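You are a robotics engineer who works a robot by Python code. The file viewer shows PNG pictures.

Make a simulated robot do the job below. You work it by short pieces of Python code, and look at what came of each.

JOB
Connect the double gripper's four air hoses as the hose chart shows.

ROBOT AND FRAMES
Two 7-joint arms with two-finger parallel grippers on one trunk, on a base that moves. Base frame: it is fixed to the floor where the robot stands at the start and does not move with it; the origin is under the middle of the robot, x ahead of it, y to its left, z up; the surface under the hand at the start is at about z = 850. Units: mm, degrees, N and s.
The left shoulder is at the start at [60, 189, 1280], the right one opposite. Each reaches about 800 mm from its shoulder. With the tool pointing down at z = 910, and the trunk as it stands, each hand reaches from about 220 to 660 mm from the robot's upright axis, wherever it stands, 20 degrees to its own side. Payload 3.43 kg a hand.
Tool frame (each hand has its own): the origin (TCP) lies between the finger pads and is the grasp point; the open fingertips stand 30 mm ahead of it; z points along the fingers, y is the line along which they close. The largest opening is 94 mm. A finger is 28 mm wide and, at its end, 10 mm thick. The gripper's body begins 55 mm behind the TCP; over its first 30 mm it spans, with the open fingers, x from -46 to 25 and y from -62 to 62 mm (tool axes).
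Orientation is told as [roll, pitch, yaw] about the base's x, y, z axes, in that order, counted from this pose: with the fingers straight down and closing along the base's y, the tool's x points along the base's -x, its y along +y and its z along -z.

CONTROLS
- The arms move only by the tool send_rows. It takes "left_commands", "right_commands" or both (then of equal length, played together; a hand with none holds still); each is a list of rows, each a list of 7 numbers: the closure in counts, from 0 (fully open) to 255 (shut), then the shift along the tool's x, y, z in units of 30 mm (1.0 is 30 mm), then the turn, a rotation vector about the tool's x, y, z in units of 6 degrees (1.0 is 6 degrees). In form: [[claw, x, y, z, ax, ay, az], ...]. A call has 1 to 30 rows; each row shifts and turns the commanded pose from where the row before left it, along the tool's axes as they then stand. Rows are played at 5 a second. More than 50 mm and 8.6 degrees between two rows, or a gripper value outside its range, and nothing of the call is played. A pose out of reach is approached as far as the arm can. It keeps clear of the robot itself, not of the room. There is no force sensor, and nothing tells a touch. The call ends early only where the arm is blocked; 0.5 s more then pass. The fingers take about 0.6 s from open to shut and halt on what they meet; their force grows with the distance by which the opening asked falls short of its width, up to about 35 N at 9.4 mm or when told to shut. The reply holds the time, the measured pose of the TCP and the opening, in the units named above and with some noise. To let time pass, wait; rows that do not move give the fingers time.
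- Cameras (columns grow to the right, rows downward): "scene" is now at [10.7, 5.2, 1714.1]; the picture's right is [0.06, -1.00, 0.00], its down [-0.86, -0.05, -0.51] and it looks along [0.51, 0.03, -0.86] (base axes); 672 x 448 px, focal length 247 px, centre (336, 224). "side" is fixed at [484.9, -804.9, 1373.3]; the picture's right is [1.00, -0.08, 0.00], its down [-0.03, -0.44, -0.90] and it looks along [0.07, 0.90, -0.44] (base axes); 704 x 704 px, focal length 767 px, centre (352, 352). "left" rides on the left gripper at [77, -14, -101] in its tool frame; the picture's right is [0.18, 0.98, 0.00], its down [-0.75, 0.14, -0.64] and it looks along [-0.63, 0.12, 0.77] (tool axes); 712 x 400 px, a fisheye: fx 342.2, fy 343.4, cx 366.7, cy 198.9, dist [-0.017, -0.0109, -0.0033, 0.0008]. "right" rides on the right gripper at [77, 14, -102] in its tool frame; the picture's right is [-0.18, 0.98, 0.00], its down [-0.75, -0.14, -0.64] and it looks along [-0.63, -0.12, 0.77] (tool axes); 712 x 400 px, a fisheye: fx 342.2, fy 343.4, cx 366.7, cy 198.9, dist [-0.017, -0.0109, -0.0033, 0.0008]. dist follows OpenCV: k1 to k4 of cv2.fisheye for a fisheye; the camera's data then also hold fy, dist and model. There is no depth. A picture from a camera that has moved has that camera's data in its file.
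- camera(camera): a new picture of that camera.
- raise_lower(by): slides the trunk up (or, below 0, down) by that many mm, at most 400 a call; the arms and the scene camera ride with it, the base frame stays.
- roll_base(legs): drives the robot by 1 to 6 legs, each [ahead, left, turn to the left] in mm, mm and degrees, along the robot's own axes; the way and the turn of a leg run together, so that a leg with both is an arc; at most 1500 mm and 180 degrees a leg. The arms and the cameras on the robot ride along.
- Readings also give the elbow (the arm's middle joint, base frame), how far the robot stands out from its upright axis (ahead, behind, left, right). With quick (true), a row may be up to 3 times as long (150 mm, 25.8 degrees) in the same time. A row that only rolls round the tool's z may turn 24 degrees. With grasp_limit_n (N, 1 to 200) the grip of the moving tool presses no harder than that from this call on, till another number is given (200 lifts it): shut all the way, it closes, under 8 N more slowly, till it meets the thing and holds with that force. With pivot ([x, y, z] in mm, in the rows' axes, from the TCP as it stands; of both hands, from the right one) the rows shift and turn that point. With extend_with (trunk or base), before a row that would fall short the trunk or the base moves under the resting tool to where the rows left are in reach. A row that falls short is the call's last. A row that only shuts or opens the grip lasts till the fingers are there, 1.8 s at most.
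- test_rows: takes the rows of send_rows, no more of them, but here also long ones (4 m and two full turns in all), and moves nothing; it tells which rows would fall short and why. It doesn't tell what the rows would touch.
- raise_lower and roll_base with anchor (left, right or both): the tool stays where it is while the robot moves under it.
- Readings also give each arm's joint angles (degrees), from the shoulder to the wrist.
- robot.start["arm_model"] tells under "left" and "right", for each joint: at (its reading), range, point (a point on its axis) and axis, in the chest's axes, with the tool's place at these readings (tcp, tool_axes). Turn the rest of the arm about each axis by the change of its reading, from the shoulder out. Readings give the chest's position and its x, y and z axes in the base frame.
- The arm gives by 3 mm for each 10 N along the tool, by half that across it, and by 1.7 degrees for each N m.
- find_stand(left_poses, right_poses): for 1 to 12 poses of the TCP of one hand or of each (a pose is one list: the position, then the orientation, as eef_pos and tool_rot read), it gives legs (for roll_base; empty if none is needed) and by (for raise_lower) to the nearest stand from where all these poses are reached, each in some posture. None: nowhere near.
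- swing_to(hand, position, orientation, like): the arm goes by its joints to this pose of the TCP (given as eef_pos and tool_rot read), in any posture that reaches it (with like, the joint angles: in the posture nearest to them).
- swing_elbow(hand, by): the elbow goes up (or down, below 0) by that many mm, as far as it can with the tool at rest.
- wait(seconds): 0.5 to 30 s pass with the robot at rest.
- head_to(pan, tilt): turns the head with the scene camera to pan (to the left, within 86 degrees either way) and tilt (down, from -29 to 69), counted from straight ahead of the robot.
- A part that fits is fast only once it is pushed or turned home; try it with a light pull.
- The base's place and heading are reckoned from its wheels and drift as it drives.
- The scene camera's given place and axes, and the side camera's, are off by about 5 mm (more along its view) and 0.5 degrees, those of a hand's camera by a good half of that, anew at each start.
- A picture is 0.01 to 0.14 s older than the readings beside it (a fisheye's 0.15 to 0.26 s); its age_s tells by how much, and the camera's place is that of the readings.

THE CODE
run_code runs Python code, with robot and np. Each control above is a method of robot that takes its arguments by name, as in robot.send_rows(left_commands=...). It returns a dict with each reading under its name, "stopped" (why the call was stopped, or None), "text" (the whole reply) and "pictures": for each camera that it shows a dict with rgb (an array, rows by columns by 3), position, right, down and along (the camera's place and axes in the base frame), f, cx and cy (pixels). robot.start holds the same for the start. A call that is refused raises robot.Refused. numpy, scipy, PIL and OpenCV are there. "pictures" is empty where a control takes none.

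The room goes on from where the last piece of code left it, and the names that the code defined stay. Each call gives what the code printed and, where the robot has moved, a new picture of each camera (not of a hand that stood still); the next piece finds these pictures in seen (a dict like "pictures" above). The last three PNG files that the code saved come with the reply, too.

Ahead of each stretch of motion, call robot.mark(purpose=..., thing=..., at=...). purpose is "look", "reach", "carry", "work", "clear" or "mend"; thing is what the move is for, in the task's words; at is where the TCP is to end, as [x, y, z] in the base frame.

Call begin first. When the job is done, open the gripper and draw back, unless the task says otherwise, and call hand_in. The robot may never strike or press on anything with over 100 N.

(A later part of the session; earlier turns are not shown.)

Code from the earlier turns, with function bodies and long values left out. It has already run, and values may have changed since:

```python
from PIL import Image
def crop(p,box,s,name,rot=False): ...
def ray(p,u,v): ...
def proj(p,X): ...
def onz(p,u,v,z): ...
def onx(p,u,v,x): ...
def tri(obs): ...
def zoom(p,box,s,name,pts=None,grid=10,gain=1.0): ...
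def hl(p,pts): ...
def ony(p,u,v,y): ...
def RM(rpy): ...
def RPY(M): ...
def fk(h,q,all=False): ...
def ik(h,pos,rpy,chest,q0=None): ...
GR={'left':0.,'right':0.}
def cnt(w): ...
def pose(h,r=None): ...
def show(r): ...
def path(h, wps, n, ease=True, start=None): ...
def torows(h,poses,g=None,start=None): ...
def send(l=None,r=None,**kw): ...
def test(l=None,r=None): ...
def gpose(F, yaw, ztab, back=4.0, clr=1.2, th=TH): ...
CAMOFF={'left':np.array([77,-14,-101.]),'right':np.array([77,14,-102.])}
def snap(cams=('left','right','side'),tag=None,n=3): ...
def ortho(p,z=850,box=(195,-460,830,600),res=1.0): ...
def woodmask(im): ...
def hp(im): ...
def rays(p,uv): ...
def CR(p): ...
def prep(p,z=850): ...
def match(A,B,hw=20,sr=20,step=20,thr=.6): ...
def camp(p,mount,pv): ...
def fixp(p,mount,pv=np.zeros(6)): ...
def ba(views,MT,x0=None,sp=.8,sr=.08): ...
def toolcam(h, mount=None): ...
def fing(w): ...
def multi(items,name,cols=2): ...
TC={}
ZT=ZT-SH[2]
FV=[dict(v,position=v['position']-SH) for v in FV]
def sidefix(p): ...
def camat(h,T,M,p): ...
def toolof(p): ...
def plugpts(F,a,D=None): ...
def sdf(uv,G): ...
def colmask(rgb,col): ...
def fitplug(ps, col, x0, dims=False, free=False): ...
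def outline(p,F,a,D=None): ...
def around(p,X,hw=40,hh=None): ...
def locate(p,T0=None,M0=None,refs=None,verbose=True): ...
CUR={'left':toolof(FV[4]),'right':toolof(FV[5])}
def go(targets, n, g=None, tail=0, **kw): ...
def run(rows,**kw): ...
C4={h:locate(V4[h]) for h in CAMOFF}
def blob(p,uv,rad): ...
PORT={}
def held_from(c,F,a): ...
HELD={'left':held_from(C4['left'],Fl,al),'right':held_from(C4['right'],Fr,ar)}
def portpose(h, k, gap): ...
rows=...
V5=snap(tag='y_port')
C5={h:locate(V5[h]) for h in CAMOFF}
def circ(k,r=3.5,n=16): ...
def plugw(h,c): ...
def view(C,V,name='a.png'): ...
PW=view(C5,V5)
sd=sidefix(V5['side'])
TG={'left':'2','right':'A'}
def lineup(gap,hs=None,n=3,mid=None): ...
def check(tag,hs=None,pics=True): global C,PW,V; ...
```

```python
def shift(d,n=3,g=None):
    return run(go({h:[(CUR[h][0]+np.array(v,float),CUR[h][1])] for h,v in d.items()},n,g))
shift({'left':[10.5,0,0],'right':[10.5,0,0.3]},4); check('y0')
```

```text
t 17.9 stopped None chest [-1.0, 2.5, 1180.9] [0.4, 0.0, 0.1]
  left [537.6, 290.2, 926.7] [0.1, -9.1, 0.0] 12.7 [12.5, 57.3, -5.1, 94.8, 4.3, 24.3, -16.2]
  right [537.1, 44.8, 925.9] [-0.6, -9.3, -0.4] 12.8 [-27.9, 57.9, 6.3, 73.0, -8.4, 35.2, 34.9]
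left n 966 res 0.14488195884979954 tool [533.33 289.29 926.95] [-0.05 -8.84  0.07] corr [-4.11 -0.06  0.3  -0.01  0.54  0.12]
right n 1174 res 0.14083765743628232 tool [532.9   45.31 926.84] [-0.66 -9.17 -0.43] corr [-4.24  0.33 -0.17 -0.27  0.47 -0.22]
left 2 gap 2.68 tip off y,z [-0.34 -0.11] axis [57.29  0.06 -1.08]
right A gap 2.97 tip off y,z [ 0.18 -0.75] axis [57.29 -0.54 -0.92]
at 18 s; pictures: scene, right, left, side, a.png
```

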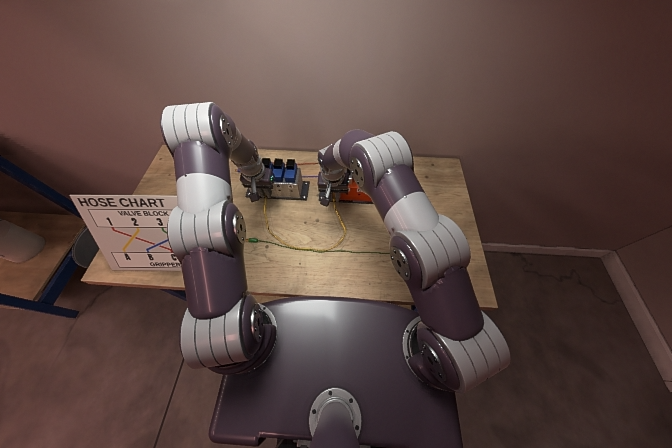

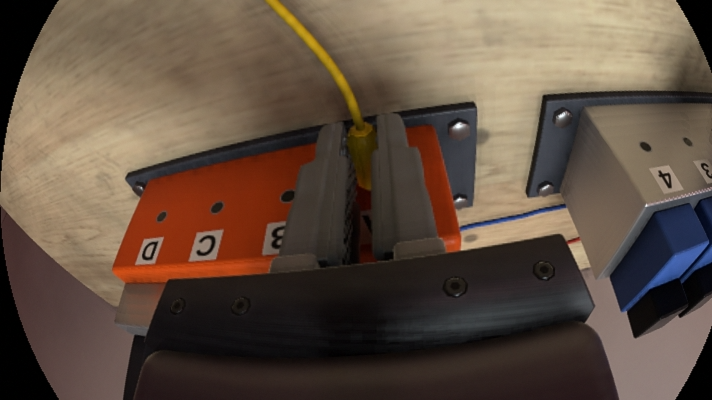

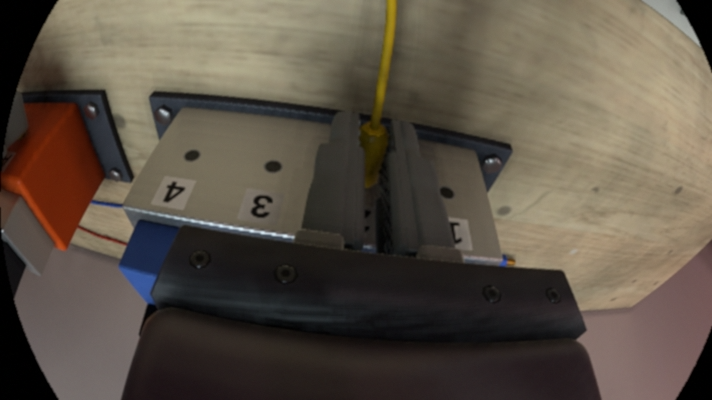

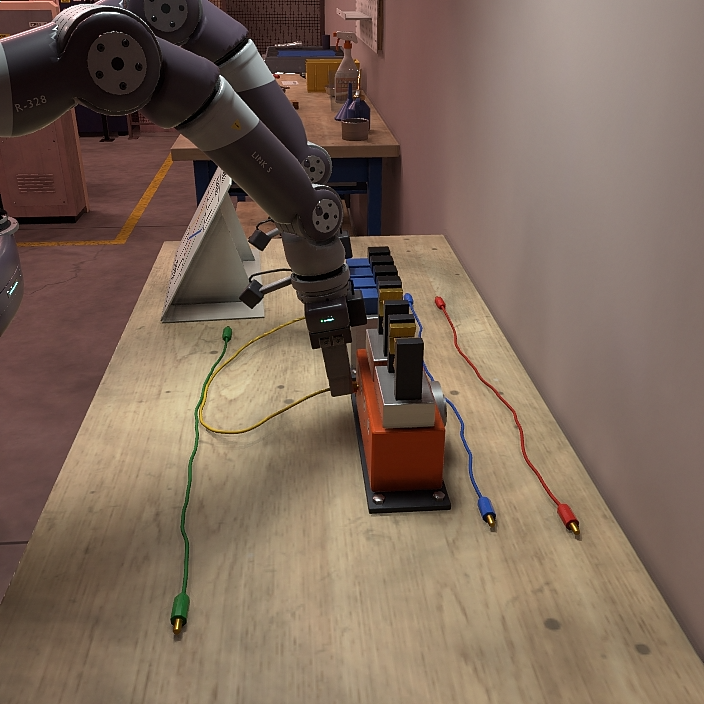

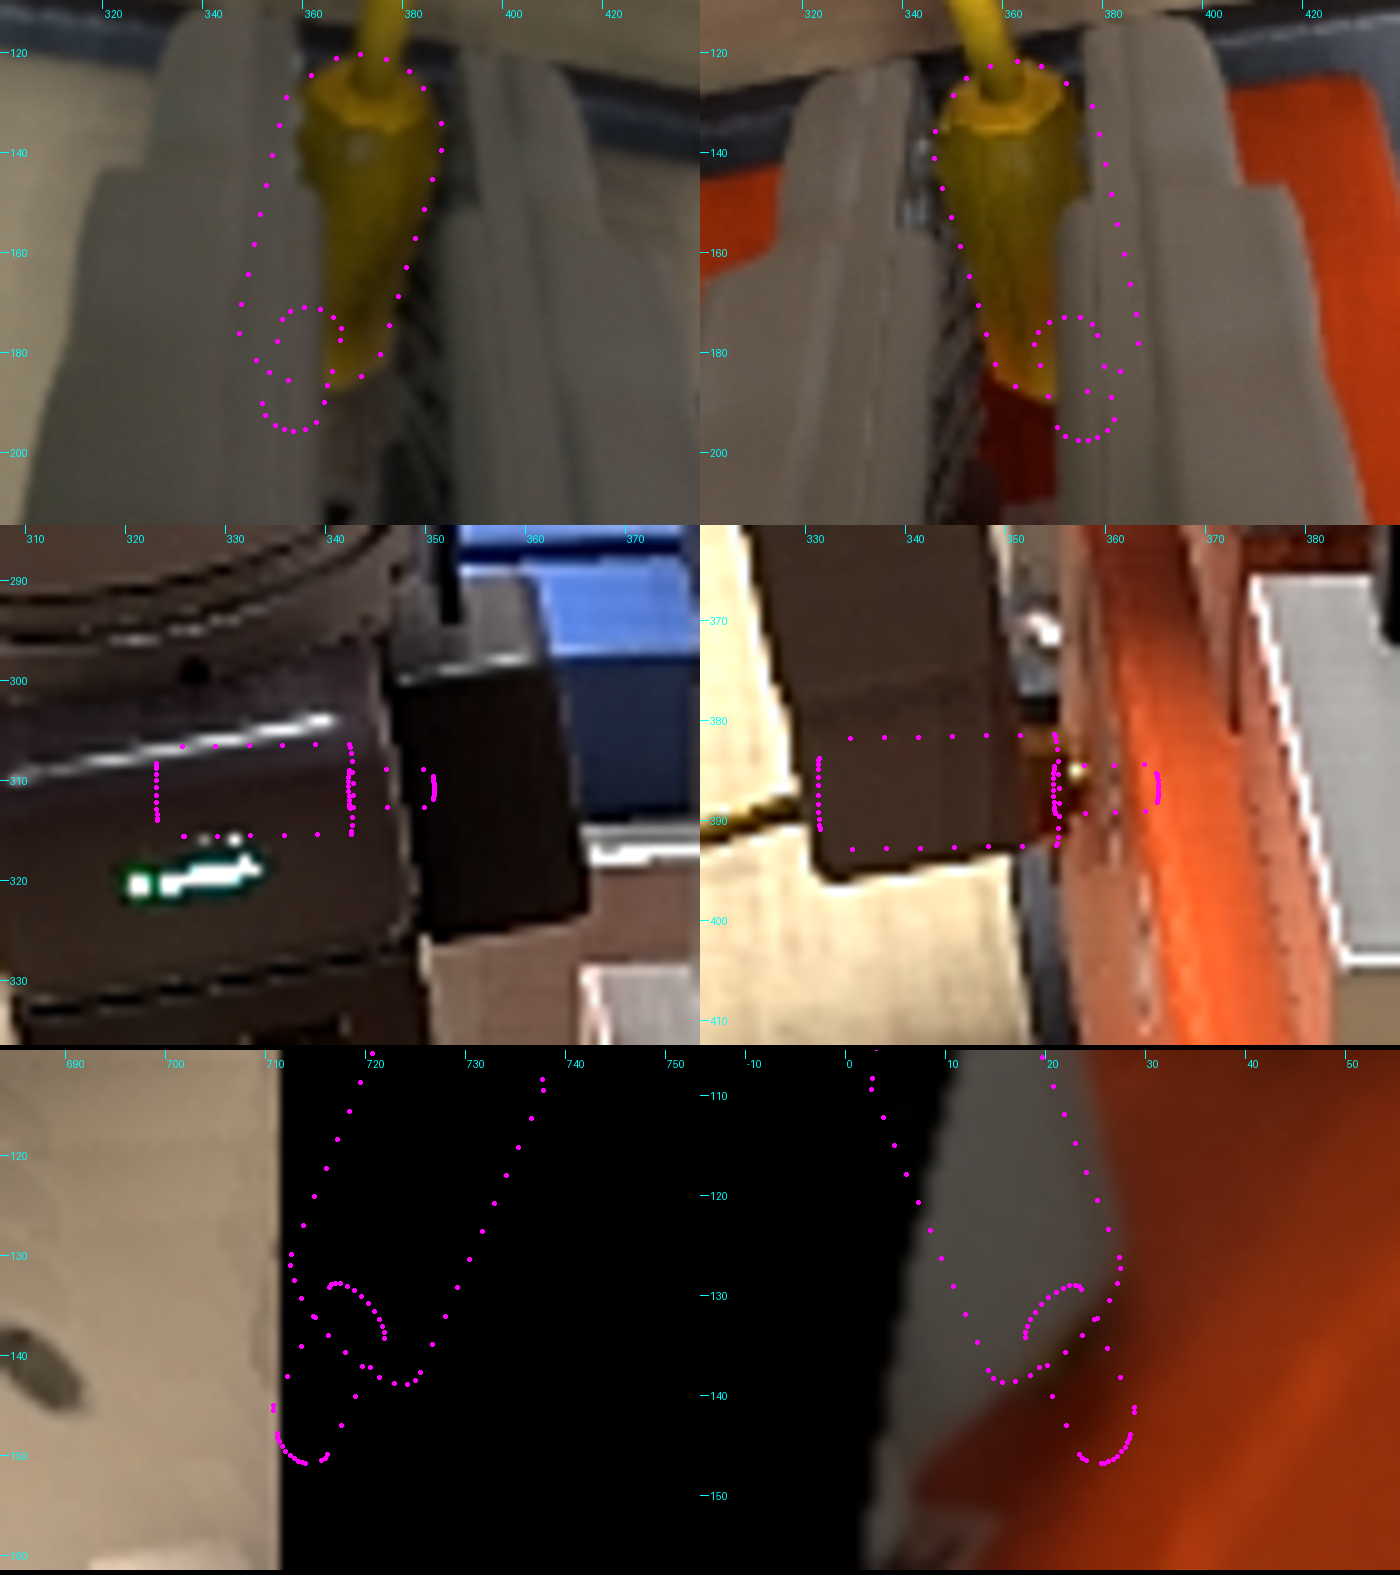

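```python
shift({'left':[5,0,0],'right':[5,0,0.3]},3); check('y00')
```

```text
t 18.7 stopped None chest [-1.9, 3.0, 1180.6] [0.3, 0.0, 0.1]
  left [537.4, 290.4, 926.2] [0.2, -8.8, 0.0] 12.7 [12.4, 57.8, -5.3, 94.0, 3.8, 25.0, -15.8]
  right [538.2, 44.7, 927.2] [-0.6, -8.8, -0.2] 12.8 [-27.5, 58.8, 5.8, 71.8, -7.6, 36.3, 33.7]
left n 973 res 0.13921923517841764 tool [535.89 289.19 926.86] [ 0.24 -8.91 -0.09] corr [-2.45 -0.09 -0.08  0.29 -0.07 -0.11]
right n 1097 res 0.1428520489600859 tool [536.57  45.19 926.9 ] [-0.6  -8.97 -0.27] corr [-1.33 -0.12 -0.24  0.06  0.2   0.17]
left 2 gap 0.09 tip off y,z [-0.37 -0.15] axis [57.29 -0.05 -1.01]
right A gap -0.6 tip off y,z [ 0.2  -0.81] axis [57.29 -0.37 -1.12]
at 19 s; pictures: scene, side, a.png
```

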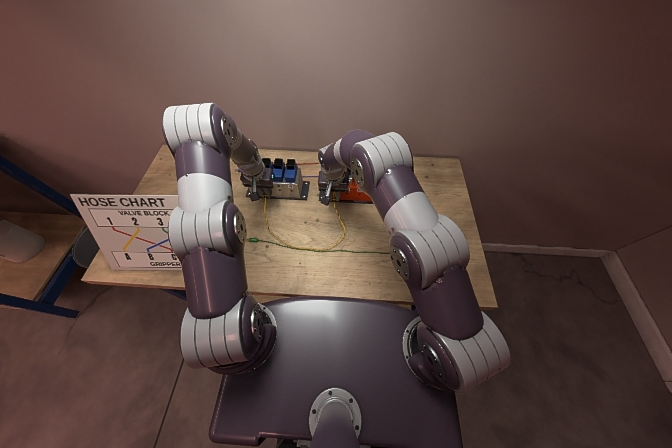

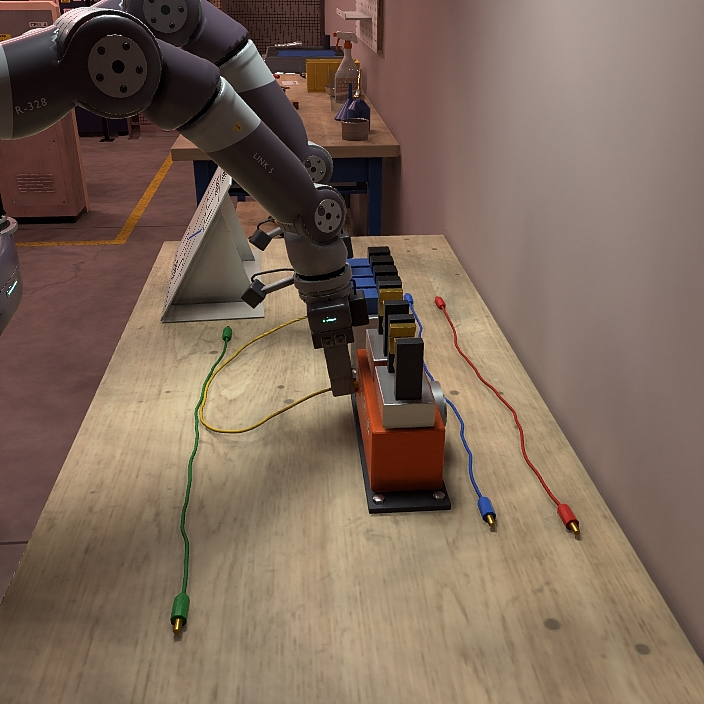

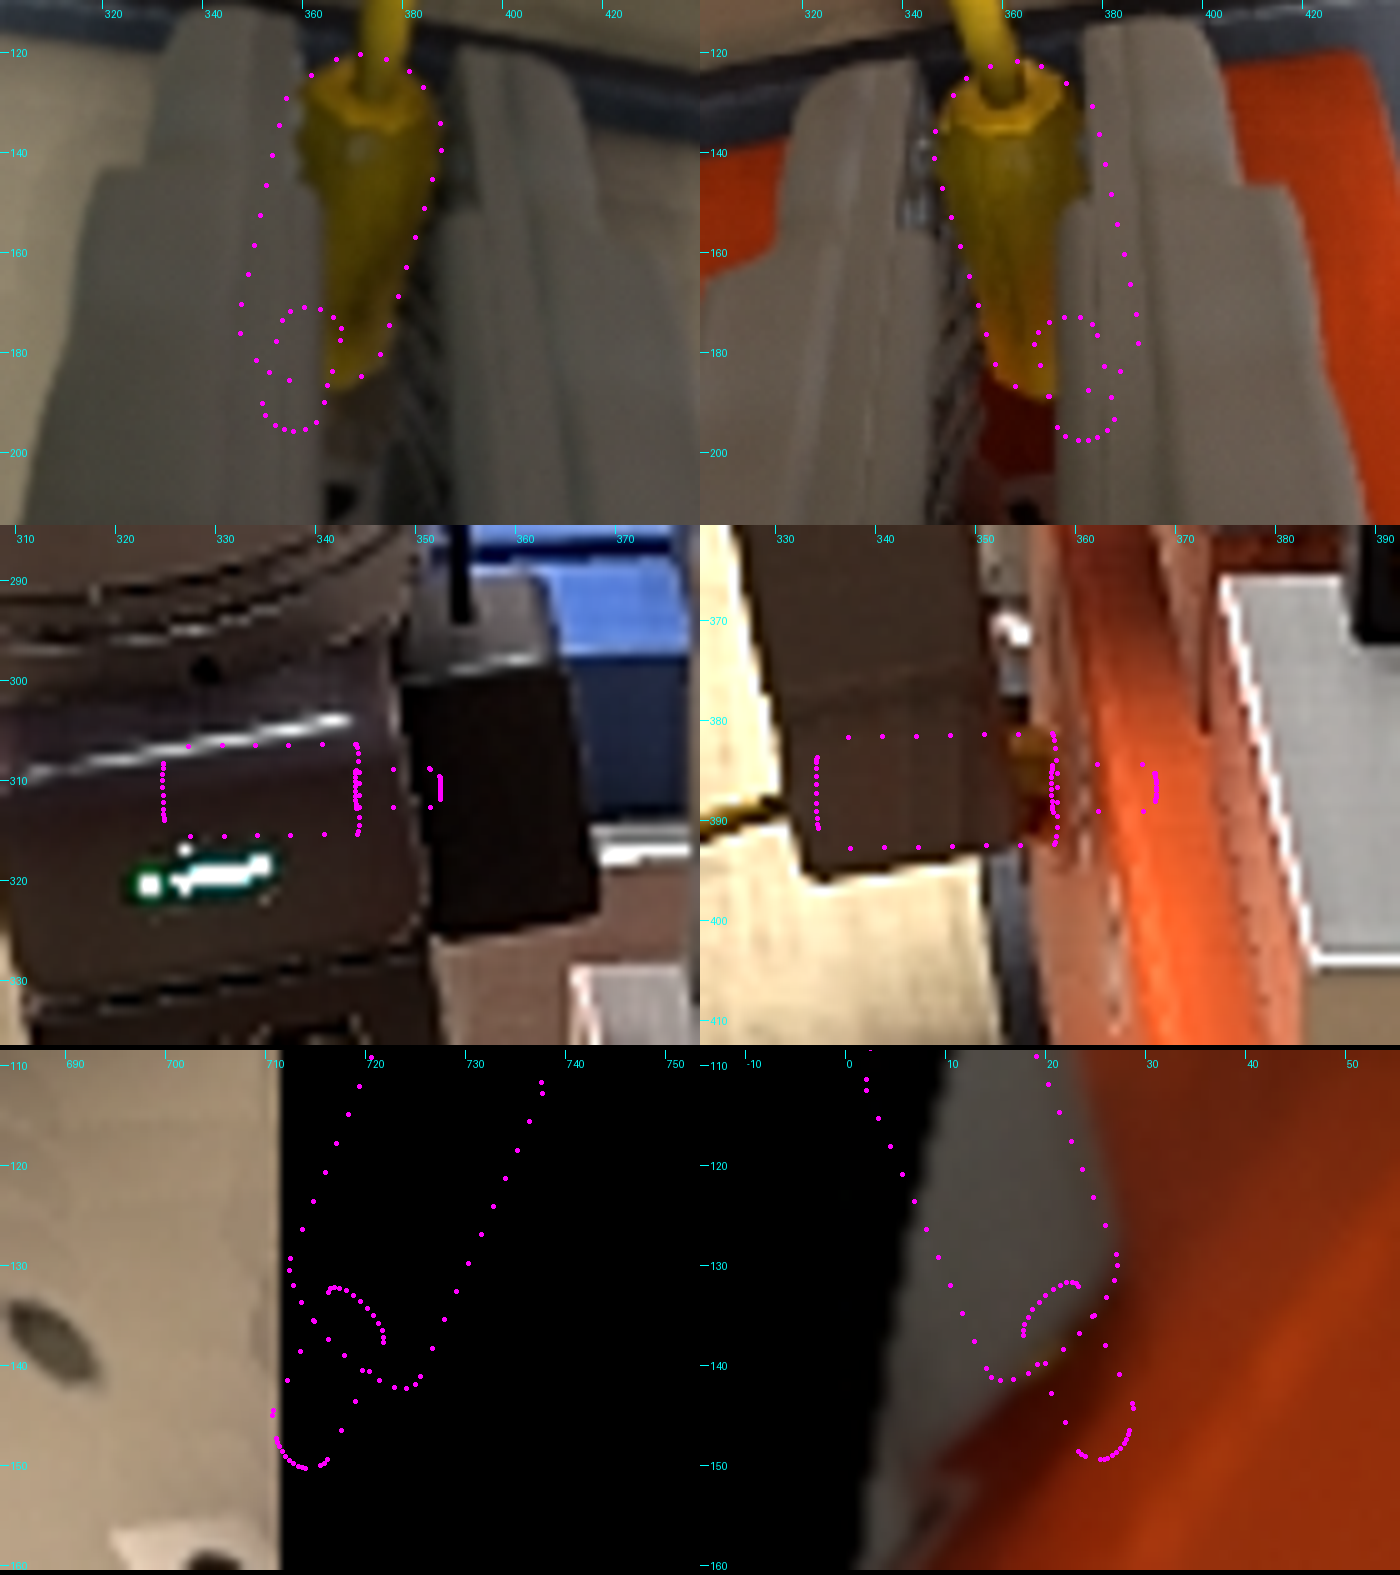

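```python
shift({'left':[2.5,0,0],'right':[2,0,0.]},2); check('y000',pics=False)
```

```text
t 19.3 stopped None chest [-3.4, 2.1, 1181.1] [0.3, 0.0, 0.1]
  left [537.5, 290.4, 926.3] [0.1, -8.7, 0.0] 12.7 [12.3, 58.2, -5.4, 93.4, 3.6, 25.7, -15.4]
  right [538.2, 44.6, 927.3] [-0.5, -8.7, -0.1] 12.8 [-27.4, 59.1, 5.7, 71.4, -7.3, 36.6, 33.1]
left n 973 res 0.14195092416106955 tool [535.98 289.22 926.96] [ 0.2  -8.71 -0.08] corr [-2.41  0.03  0.1  -0.04  0.2   0.01]
right n 1112 res 0.14081924113381533 tool [536.65  45.14 926.99] [-0.64 -8.81 -0.13] corr [-1.92 -0.05  0.09 -0.04  0.16  0.14]
left 2 gap 0.1 tip off y,z [-0.36 -0.17] axis [57.29 -0.04 -1.21]
right A gap -0.6 tip off y,z [ 0.21 -0.82] axis [57.29 -0.24 -1.29]
at 19 s; pictures: scene, side
```

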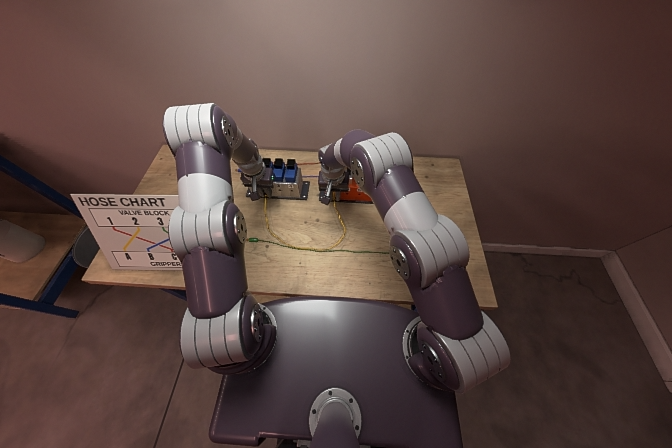

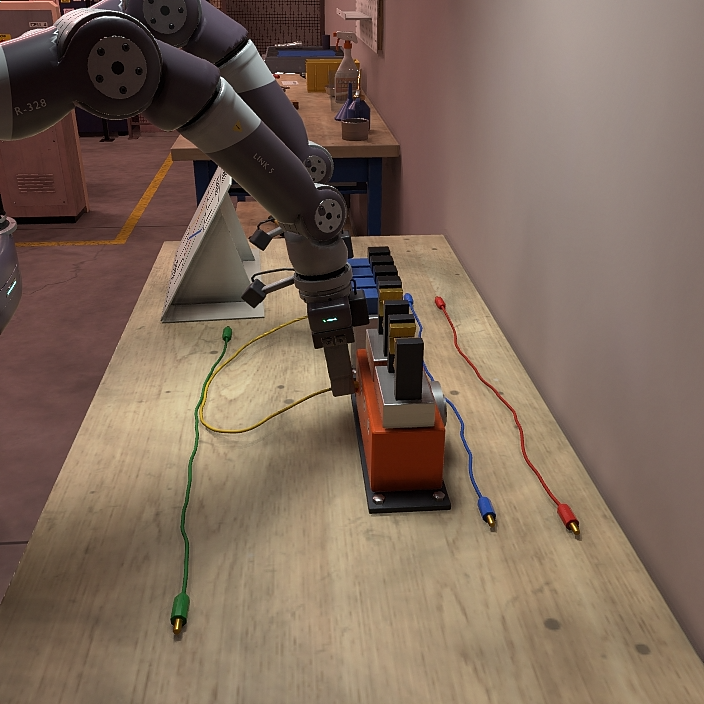

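```python
shift({'left':[-14.5,0,0],'right':[-13.3,0,0.]},4); check('ypull')
```

```text
t 20.7 stopped None chest [5.7, 2.5, 1181.4] [0.8, 0.0, 0.1]
  left [536.9, 290.2, 926.0] [0.3, -10.1, 0.1] 12.7 [12.6, 55.6, -4.2, 97.1, 4.9, 21.4, -17.0]
  right [537.7, 44.5, 926.7] [-0.2, -9.7, -0.3] 12.8 [-28.0, 56.3, 7.1, 74.7, -8.8, 33.3, 35.3]
no matches left
right n 3 res 0.2931604217109671 tool [521.72  44.42 926.42] [-0.64 -8.79 -0.18] corr [-1.62 -0.72 -0.57  0.    0.01 -0.05]
left 2 gap 15.04 tip off y,z [2.28 1.57] axis [57.29 -0.02 -1.2 ]
right A gap 14.33 tip off y,z [-0.54 -1.4 ] axis [57.28 -0.29 -1.3 ]
at 21 s; pictures: scene, side, a.png
```

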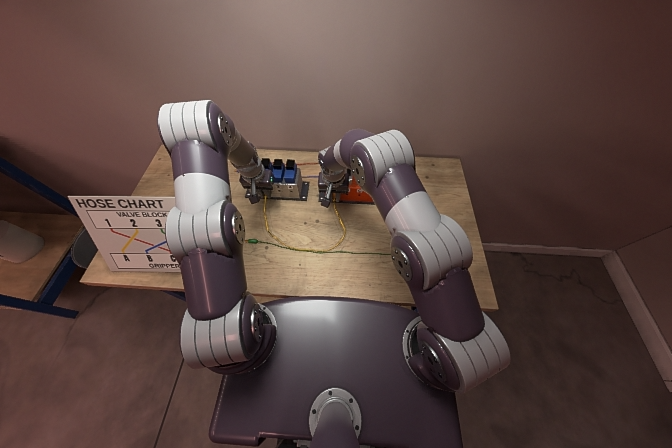

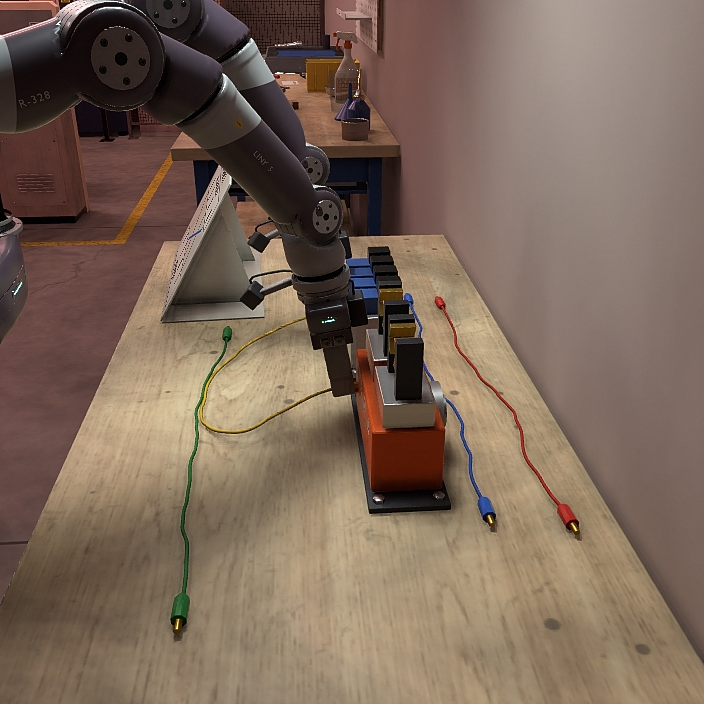

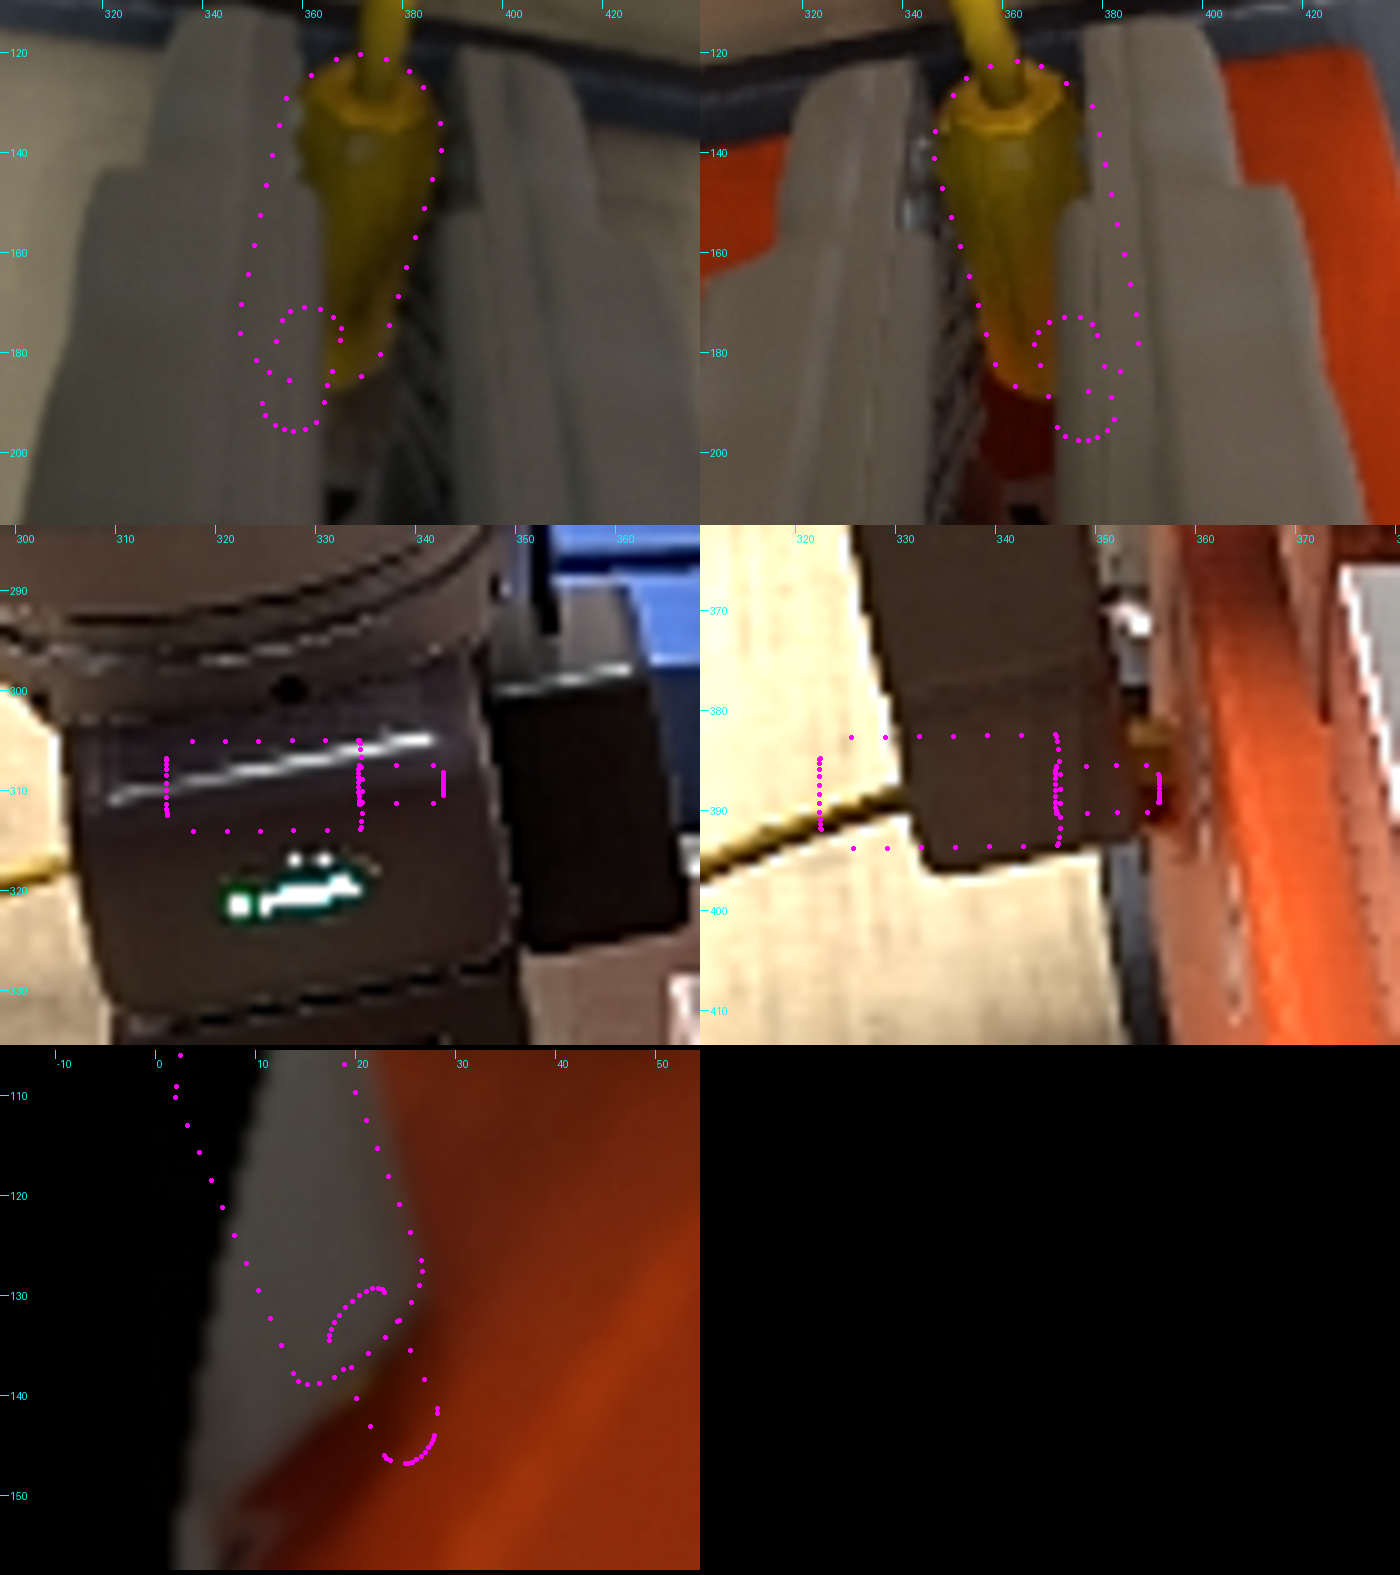

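```python
BIAS={'left':np.array([-1.,0,.5]),'right':np.array([-1.,.3,0])}
def check(tag,hs=None,pics=True):
    global V,C,PW
    hs=hs or list(TG)
    V=snap(tag=tag); C={h:locate(V[h],V[h]['tool'][0]+BIAS[h],V[h]['tool'][1]) for h in hs}
    for h in hs: CUR[h]=toolof(C[h]); BIAS[h]=.5*BIAS[h]+.5*(CUR[h][0]-V[h]['tool'][0])
    PW={h:plugw(h,C[h]) for h in hs}
    for h in hs:
        F,a=PW[h]; print(h,TG[h],'gap',round(PORT[TG[h]][0]-F[0],2),'tip off y,z',(F+13*a-PORT[TG[h]])[1:],'axis',a*57.3)
    if pics:
        sd=sidefix(V['side']); its=[]
        for h in hs: its.append((V[h],(300,110,440,215),5,dict(gain=1.5,grid=20,pts=outline(C[h],*PW[h])[::2])))
        for h in hs: its.append((sd,around(sd,PW[h][0],35,26),10,dict(gain=1.5,pts=outline(sd,*PW[h]))))
        if len(hs)==2:
            for h,o in (('left','right'),('right','left')):
                u,v=proj(C[o],PW[h][0])
                if -10<u<722: its.append((C[o],around(C[o],PW[h][0],35,26),10,dict(gain=1.5,pts=outline(C[o],*PW[h]))))
        multi(its,'a.png')
check('ypull',pics=False)
sd=sidefix(V['side'])
xl,(Fl,al,_)=fitplug([C4['left'],FV[4],sd],'green',[370,323,90]); xr,(Fr,ar,_)=fitplug([C4['right'],FV[5],sd],'green',[369,-296,-90]); print(xl[:3],xr[:3])
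multi([(p,around(p,F-8*a,35),8,dict(pts=outline(p,F,a))) for p,F,a in [(C4['right'],Fr,ar),(sd,Fr,ar),(C4['left'],Fl,al),(sd,Fl,al)]],'a.png')
Image.fromarray(ortho(sd,ZT+2)[0].clip(0,255).astype(np.uint8)).save('b.png')
```

```text
left n 955 res 0.14386336649095263 tool [535.48 289.06 926.34] [ 0.41 -9.89 -0.05] corr [-0.42 -1.14 -0.16  0.11  0.21 -0.13]
right n 1078 res 0.14931788781542046 tool [536.13  45.01 926.52] [-0.31 -9.78 -0.21] corr [-0.57  0.21 -0.18 -0.11 -0.08  0.07]
left 2 gap 0.05 tip off y,z [-0.38 -0.06] axis [57.3   0.02 -0.03]
right A gap -0.55 tip off y,z [ 0.22 -0.68] axis [57.3  -0.26 -0.32]
[372.83 324.15  89.69] [ 371.33 -293.47  -90.2 ]
at 21 s; pictures: a.png, b.png
```

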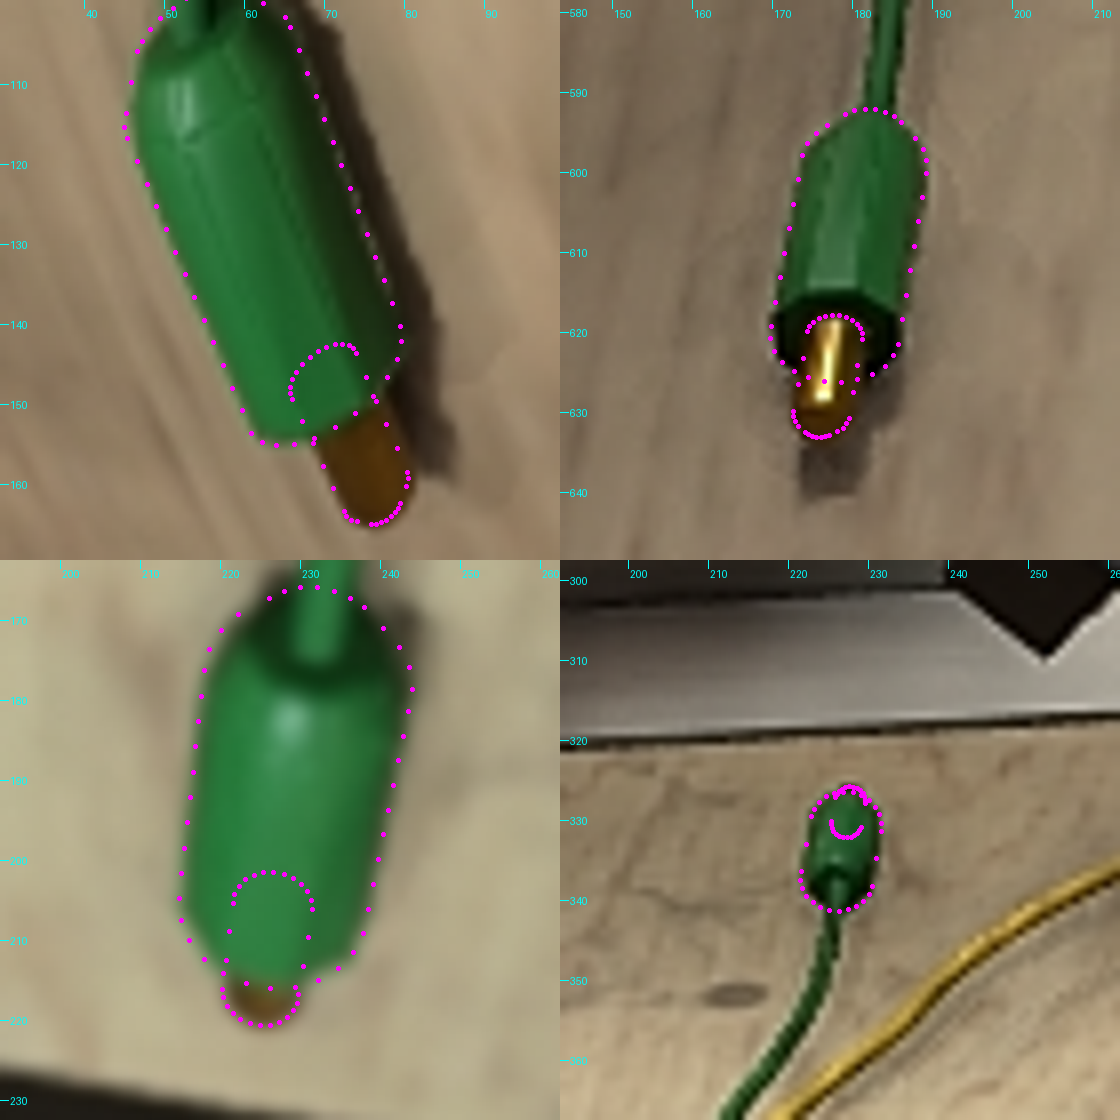

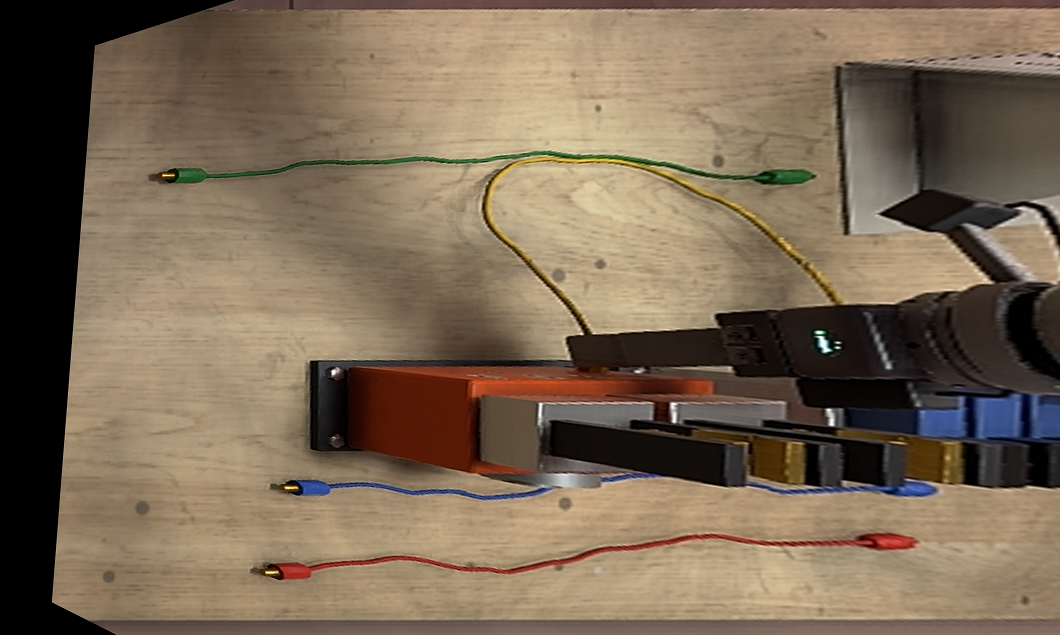

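```python
def release(hs=('left','right'),w=28):
    return {h:[[cnt(w),0,0,0,0,0,0]] for h in hs}
robot.mark(purpose='clear',thing='yellow hose',at=(CUR['left'][0]+[-8,0,35]).tolist())
rows=release()
for h in rows:
    GR[h]=cnt(28); CUR[h]=(CUR[h][0]+[-2,0,0],CUR[h][1])
r2=go({h:[(CUR[h][0]+[-12,0,32],CUR[h][1])] for h in rows},2)
run({h:rows[h]+r2[h] for h in rows})
gl=gpose(Fl,xl[2],ZT); gr=gpose(Fr,xr[2],ZT)
robot.mark(purpose='reach',thing='green hose plugs',at=gl[0].tolist())
rows=go({'left':[([450,292,965],[0,-10,40],5),(gl[0]+[3,0,50],gl[1],6.5),(gl[0]+[0,0,8],gl[1],2)],
         'right':[([460,-90,965],[0,-10,-40],5),(gr[0]+[3,8,50],gr[1],6.5),(gr[0]+[0,0,8],gr[1],2)]},18,cnt(32))
t=test(rows['left'],rows['right'])
if 'every row is in reach' in t['text']:
    run(rows)
    V=snap(tag='g_down'); C={h:locate(V[h],V[h]['tool'][0]+BIAS[h],V[h]['tool'][1]) for h in CAMOFF}
    for h in C: CUR[h]=toolof(C[h])
    xl,(Fl,al,_)=fitplug([C['left']],'green',xl); xr,(Fr,ar,_)=fitplug([C['right']],'green',xr); print(xl[:3],xr[:3],gl[0],gr[0])
    multi([(p,around(p,F-8*a,70,50),5,dict(pts=outline(p,F,a),gain=1.5)) for p,F,a in [(C['left'],Fl,al),(C['right'],Fr,ar)]],'a.png')
```

```text
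t 22.0 stopped None chest [2.5, 1.5, 1181.2] [0.5, 0.0, 0.1]
  left [522.4, 287.4, 958.9] [0.3, -10.2, -0.5] 28.0 [13.0, 49.7, -4.2, 101.6, 5.2, 23.0, -18.0]
  right [522.8, 43.7, 958.3] [-0.4, -10.2, -0.2] 27.6 [-28.8, 50.5, 7.7, 79.4, -9.5, 33.7, 36.6]
every row is in reach
t 26.8 stopped None chest [2.5, 1.0, 1191.1] [0.5, 0.0, 0.1]
  left [375.2, 301.7, 891.2] [-0.1, -9.8, 89.4] 31.6 [14.0, 34.5, 31.1, 106.2, -59.7, 10.9, 134.5]
  right [371.2, -269.7, 889.6] [0.0, -9.6, -90.2] 31.1 [8.7, 25.0, 46.8, 97.6, -47.1, 13.2, 127.7]
left n 754 res 0.11894055634437056 tool [373.54 299.45 892.22] [-0.03 -9.81 89.48] corr [-0.45 -1.68  0.6   0.01  0.07  0.09]
right n 830 res 0.14532518132564468 tool [ 370.81 -270.97  889.58] [  0.03  -9.79 -90.21] corr [ 0.89 -1.68  0.07 -0.19 -0.03 -0.01]
[372.62 324.45  90.92] [ 371.3  -293.14  -90.3 ] [372.7  301.15 883.  ] [ 371.41 -270.47  883.  ]
at 27 s; pictures: scene, right, left, side, a.png
```

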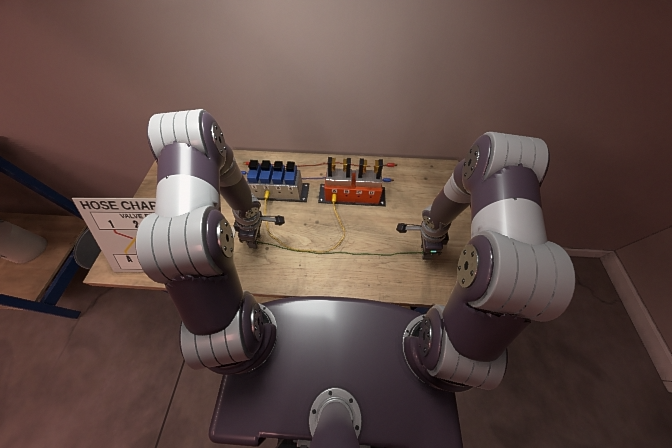

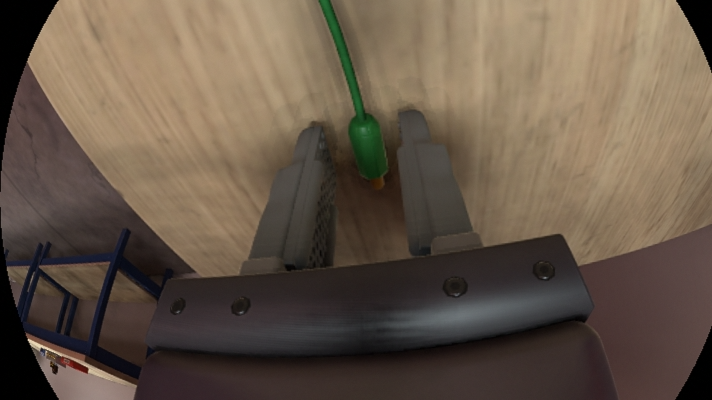

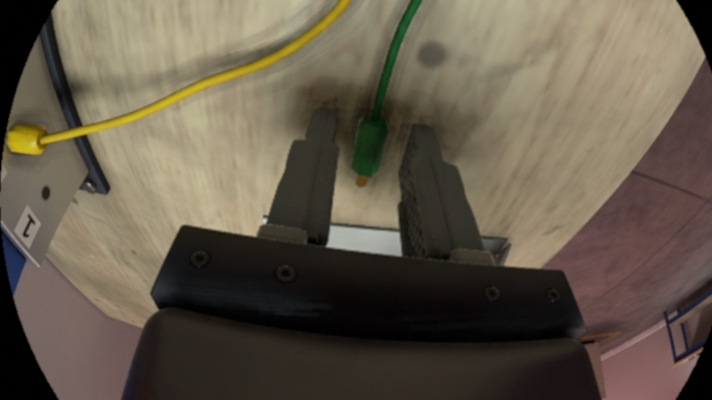

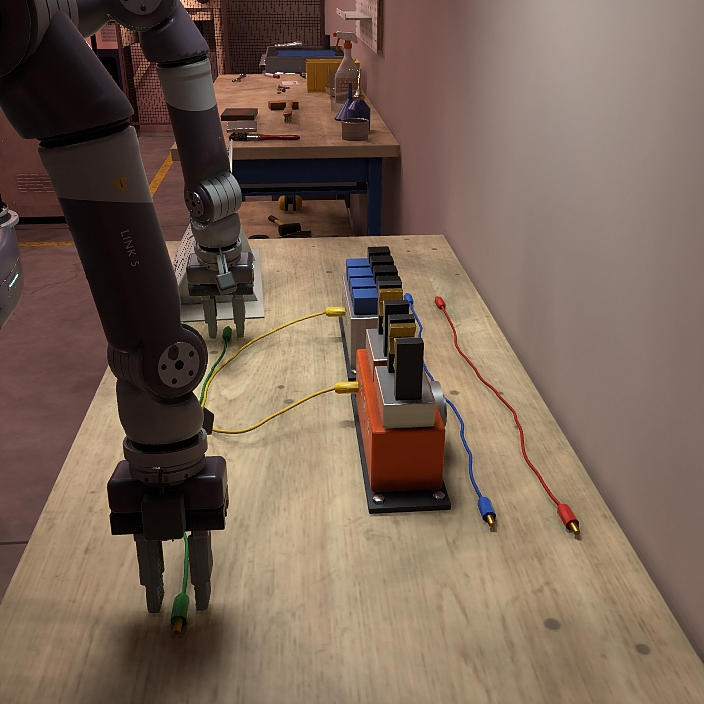

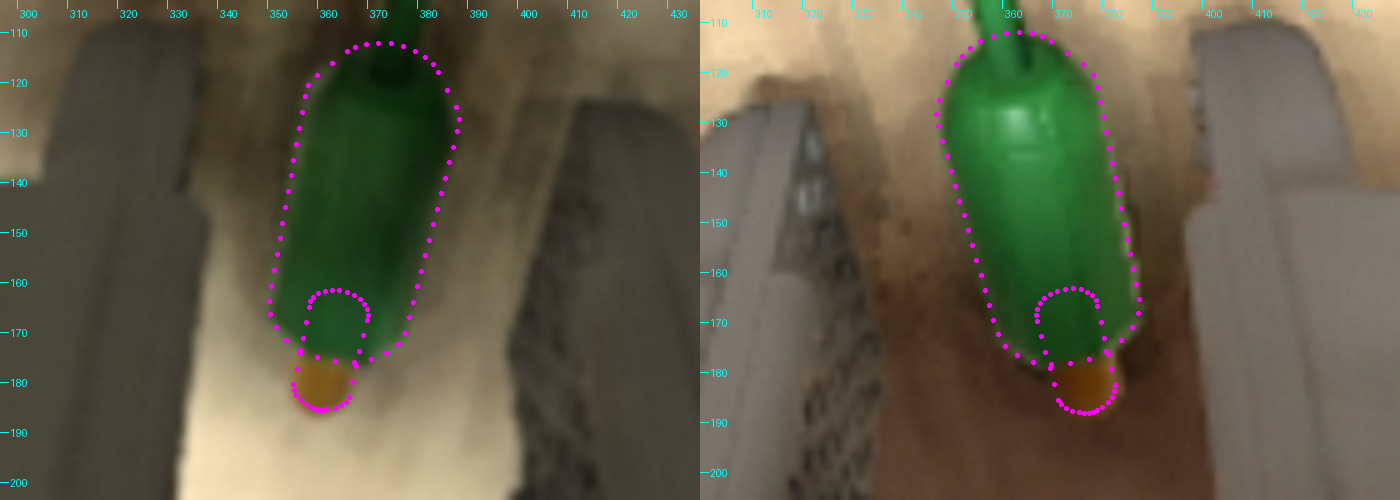

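```python
def grasp(G,Fs,tag,n=3):
    global V,C
    rows=go({h:[G[h]] for h in G},n,cnt(22))
    for h in rows: rows[h]+=[[255,0,0,0,0,0,0]]
    run(rows)
    V=snap(tag=tag); C={h:locate(V[h],*CUR[h]) for h in G}
    for h in G: CUR[h]=toolof(C[h]); HELD[h]=held_from(C[h],*Fs[h])
    multi([(V[h],(300,100,440,220),6,dict(pts=outline(TC[h],*HELD[h])[::2],gain=1.7)) for h in G],'a.png')
xl[2]=90.3; al=np.array([np.cos(np.radians(90.3)),np.sin(np.radians(90.3)),0])
grasp({'left':gpose(Fl,xl[2],ZT,clr=.8),'right':gpose(Fr,xr[2],ZT,clr=.8)},{'left':(Fl,al),'right':(Fr,ar)},'g_shut')
```

```text
t 28.3 stopped None chest [2.4, 1.1, 1191.1] [0.5, 0.0, 0.1]
  left [372.1, 302.4, 881.3] [0.0, -9.7, 90.4] 12.6 [14.3, 34.9, 33.4, 104.0, -60.6, 10.9, 136.2]
  right [372.5, -270.3, 883.4] [0.3, -10.0, -90.3] 12.5 [8.4, 25.0, 49.4, 95.1, -48.8, 13.2, 129.8]
left n 808 res 0.12087823317773401 tool [371.55 301.6  882.99] [ 0.17 -9.74 90.43] corr [-1.19  0.14  0.39 -0.26  0.17  0.16]
right n 871 res 0.1483993431958233 tool [ 371.27 -269.23  882.12] [  0.32 -10.27 -90.22] corr [-0.15  0.92 -0.49 -0.28 -0.32  0.14]
raw [-18.12  -1.33  29.48] [-0.99 -0.    0.17]
raw [-19.05  -0.04  28.98] [-0.98 -0.    0.18]
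at 28 s; pictures: scene, right, left, side, a.png
```

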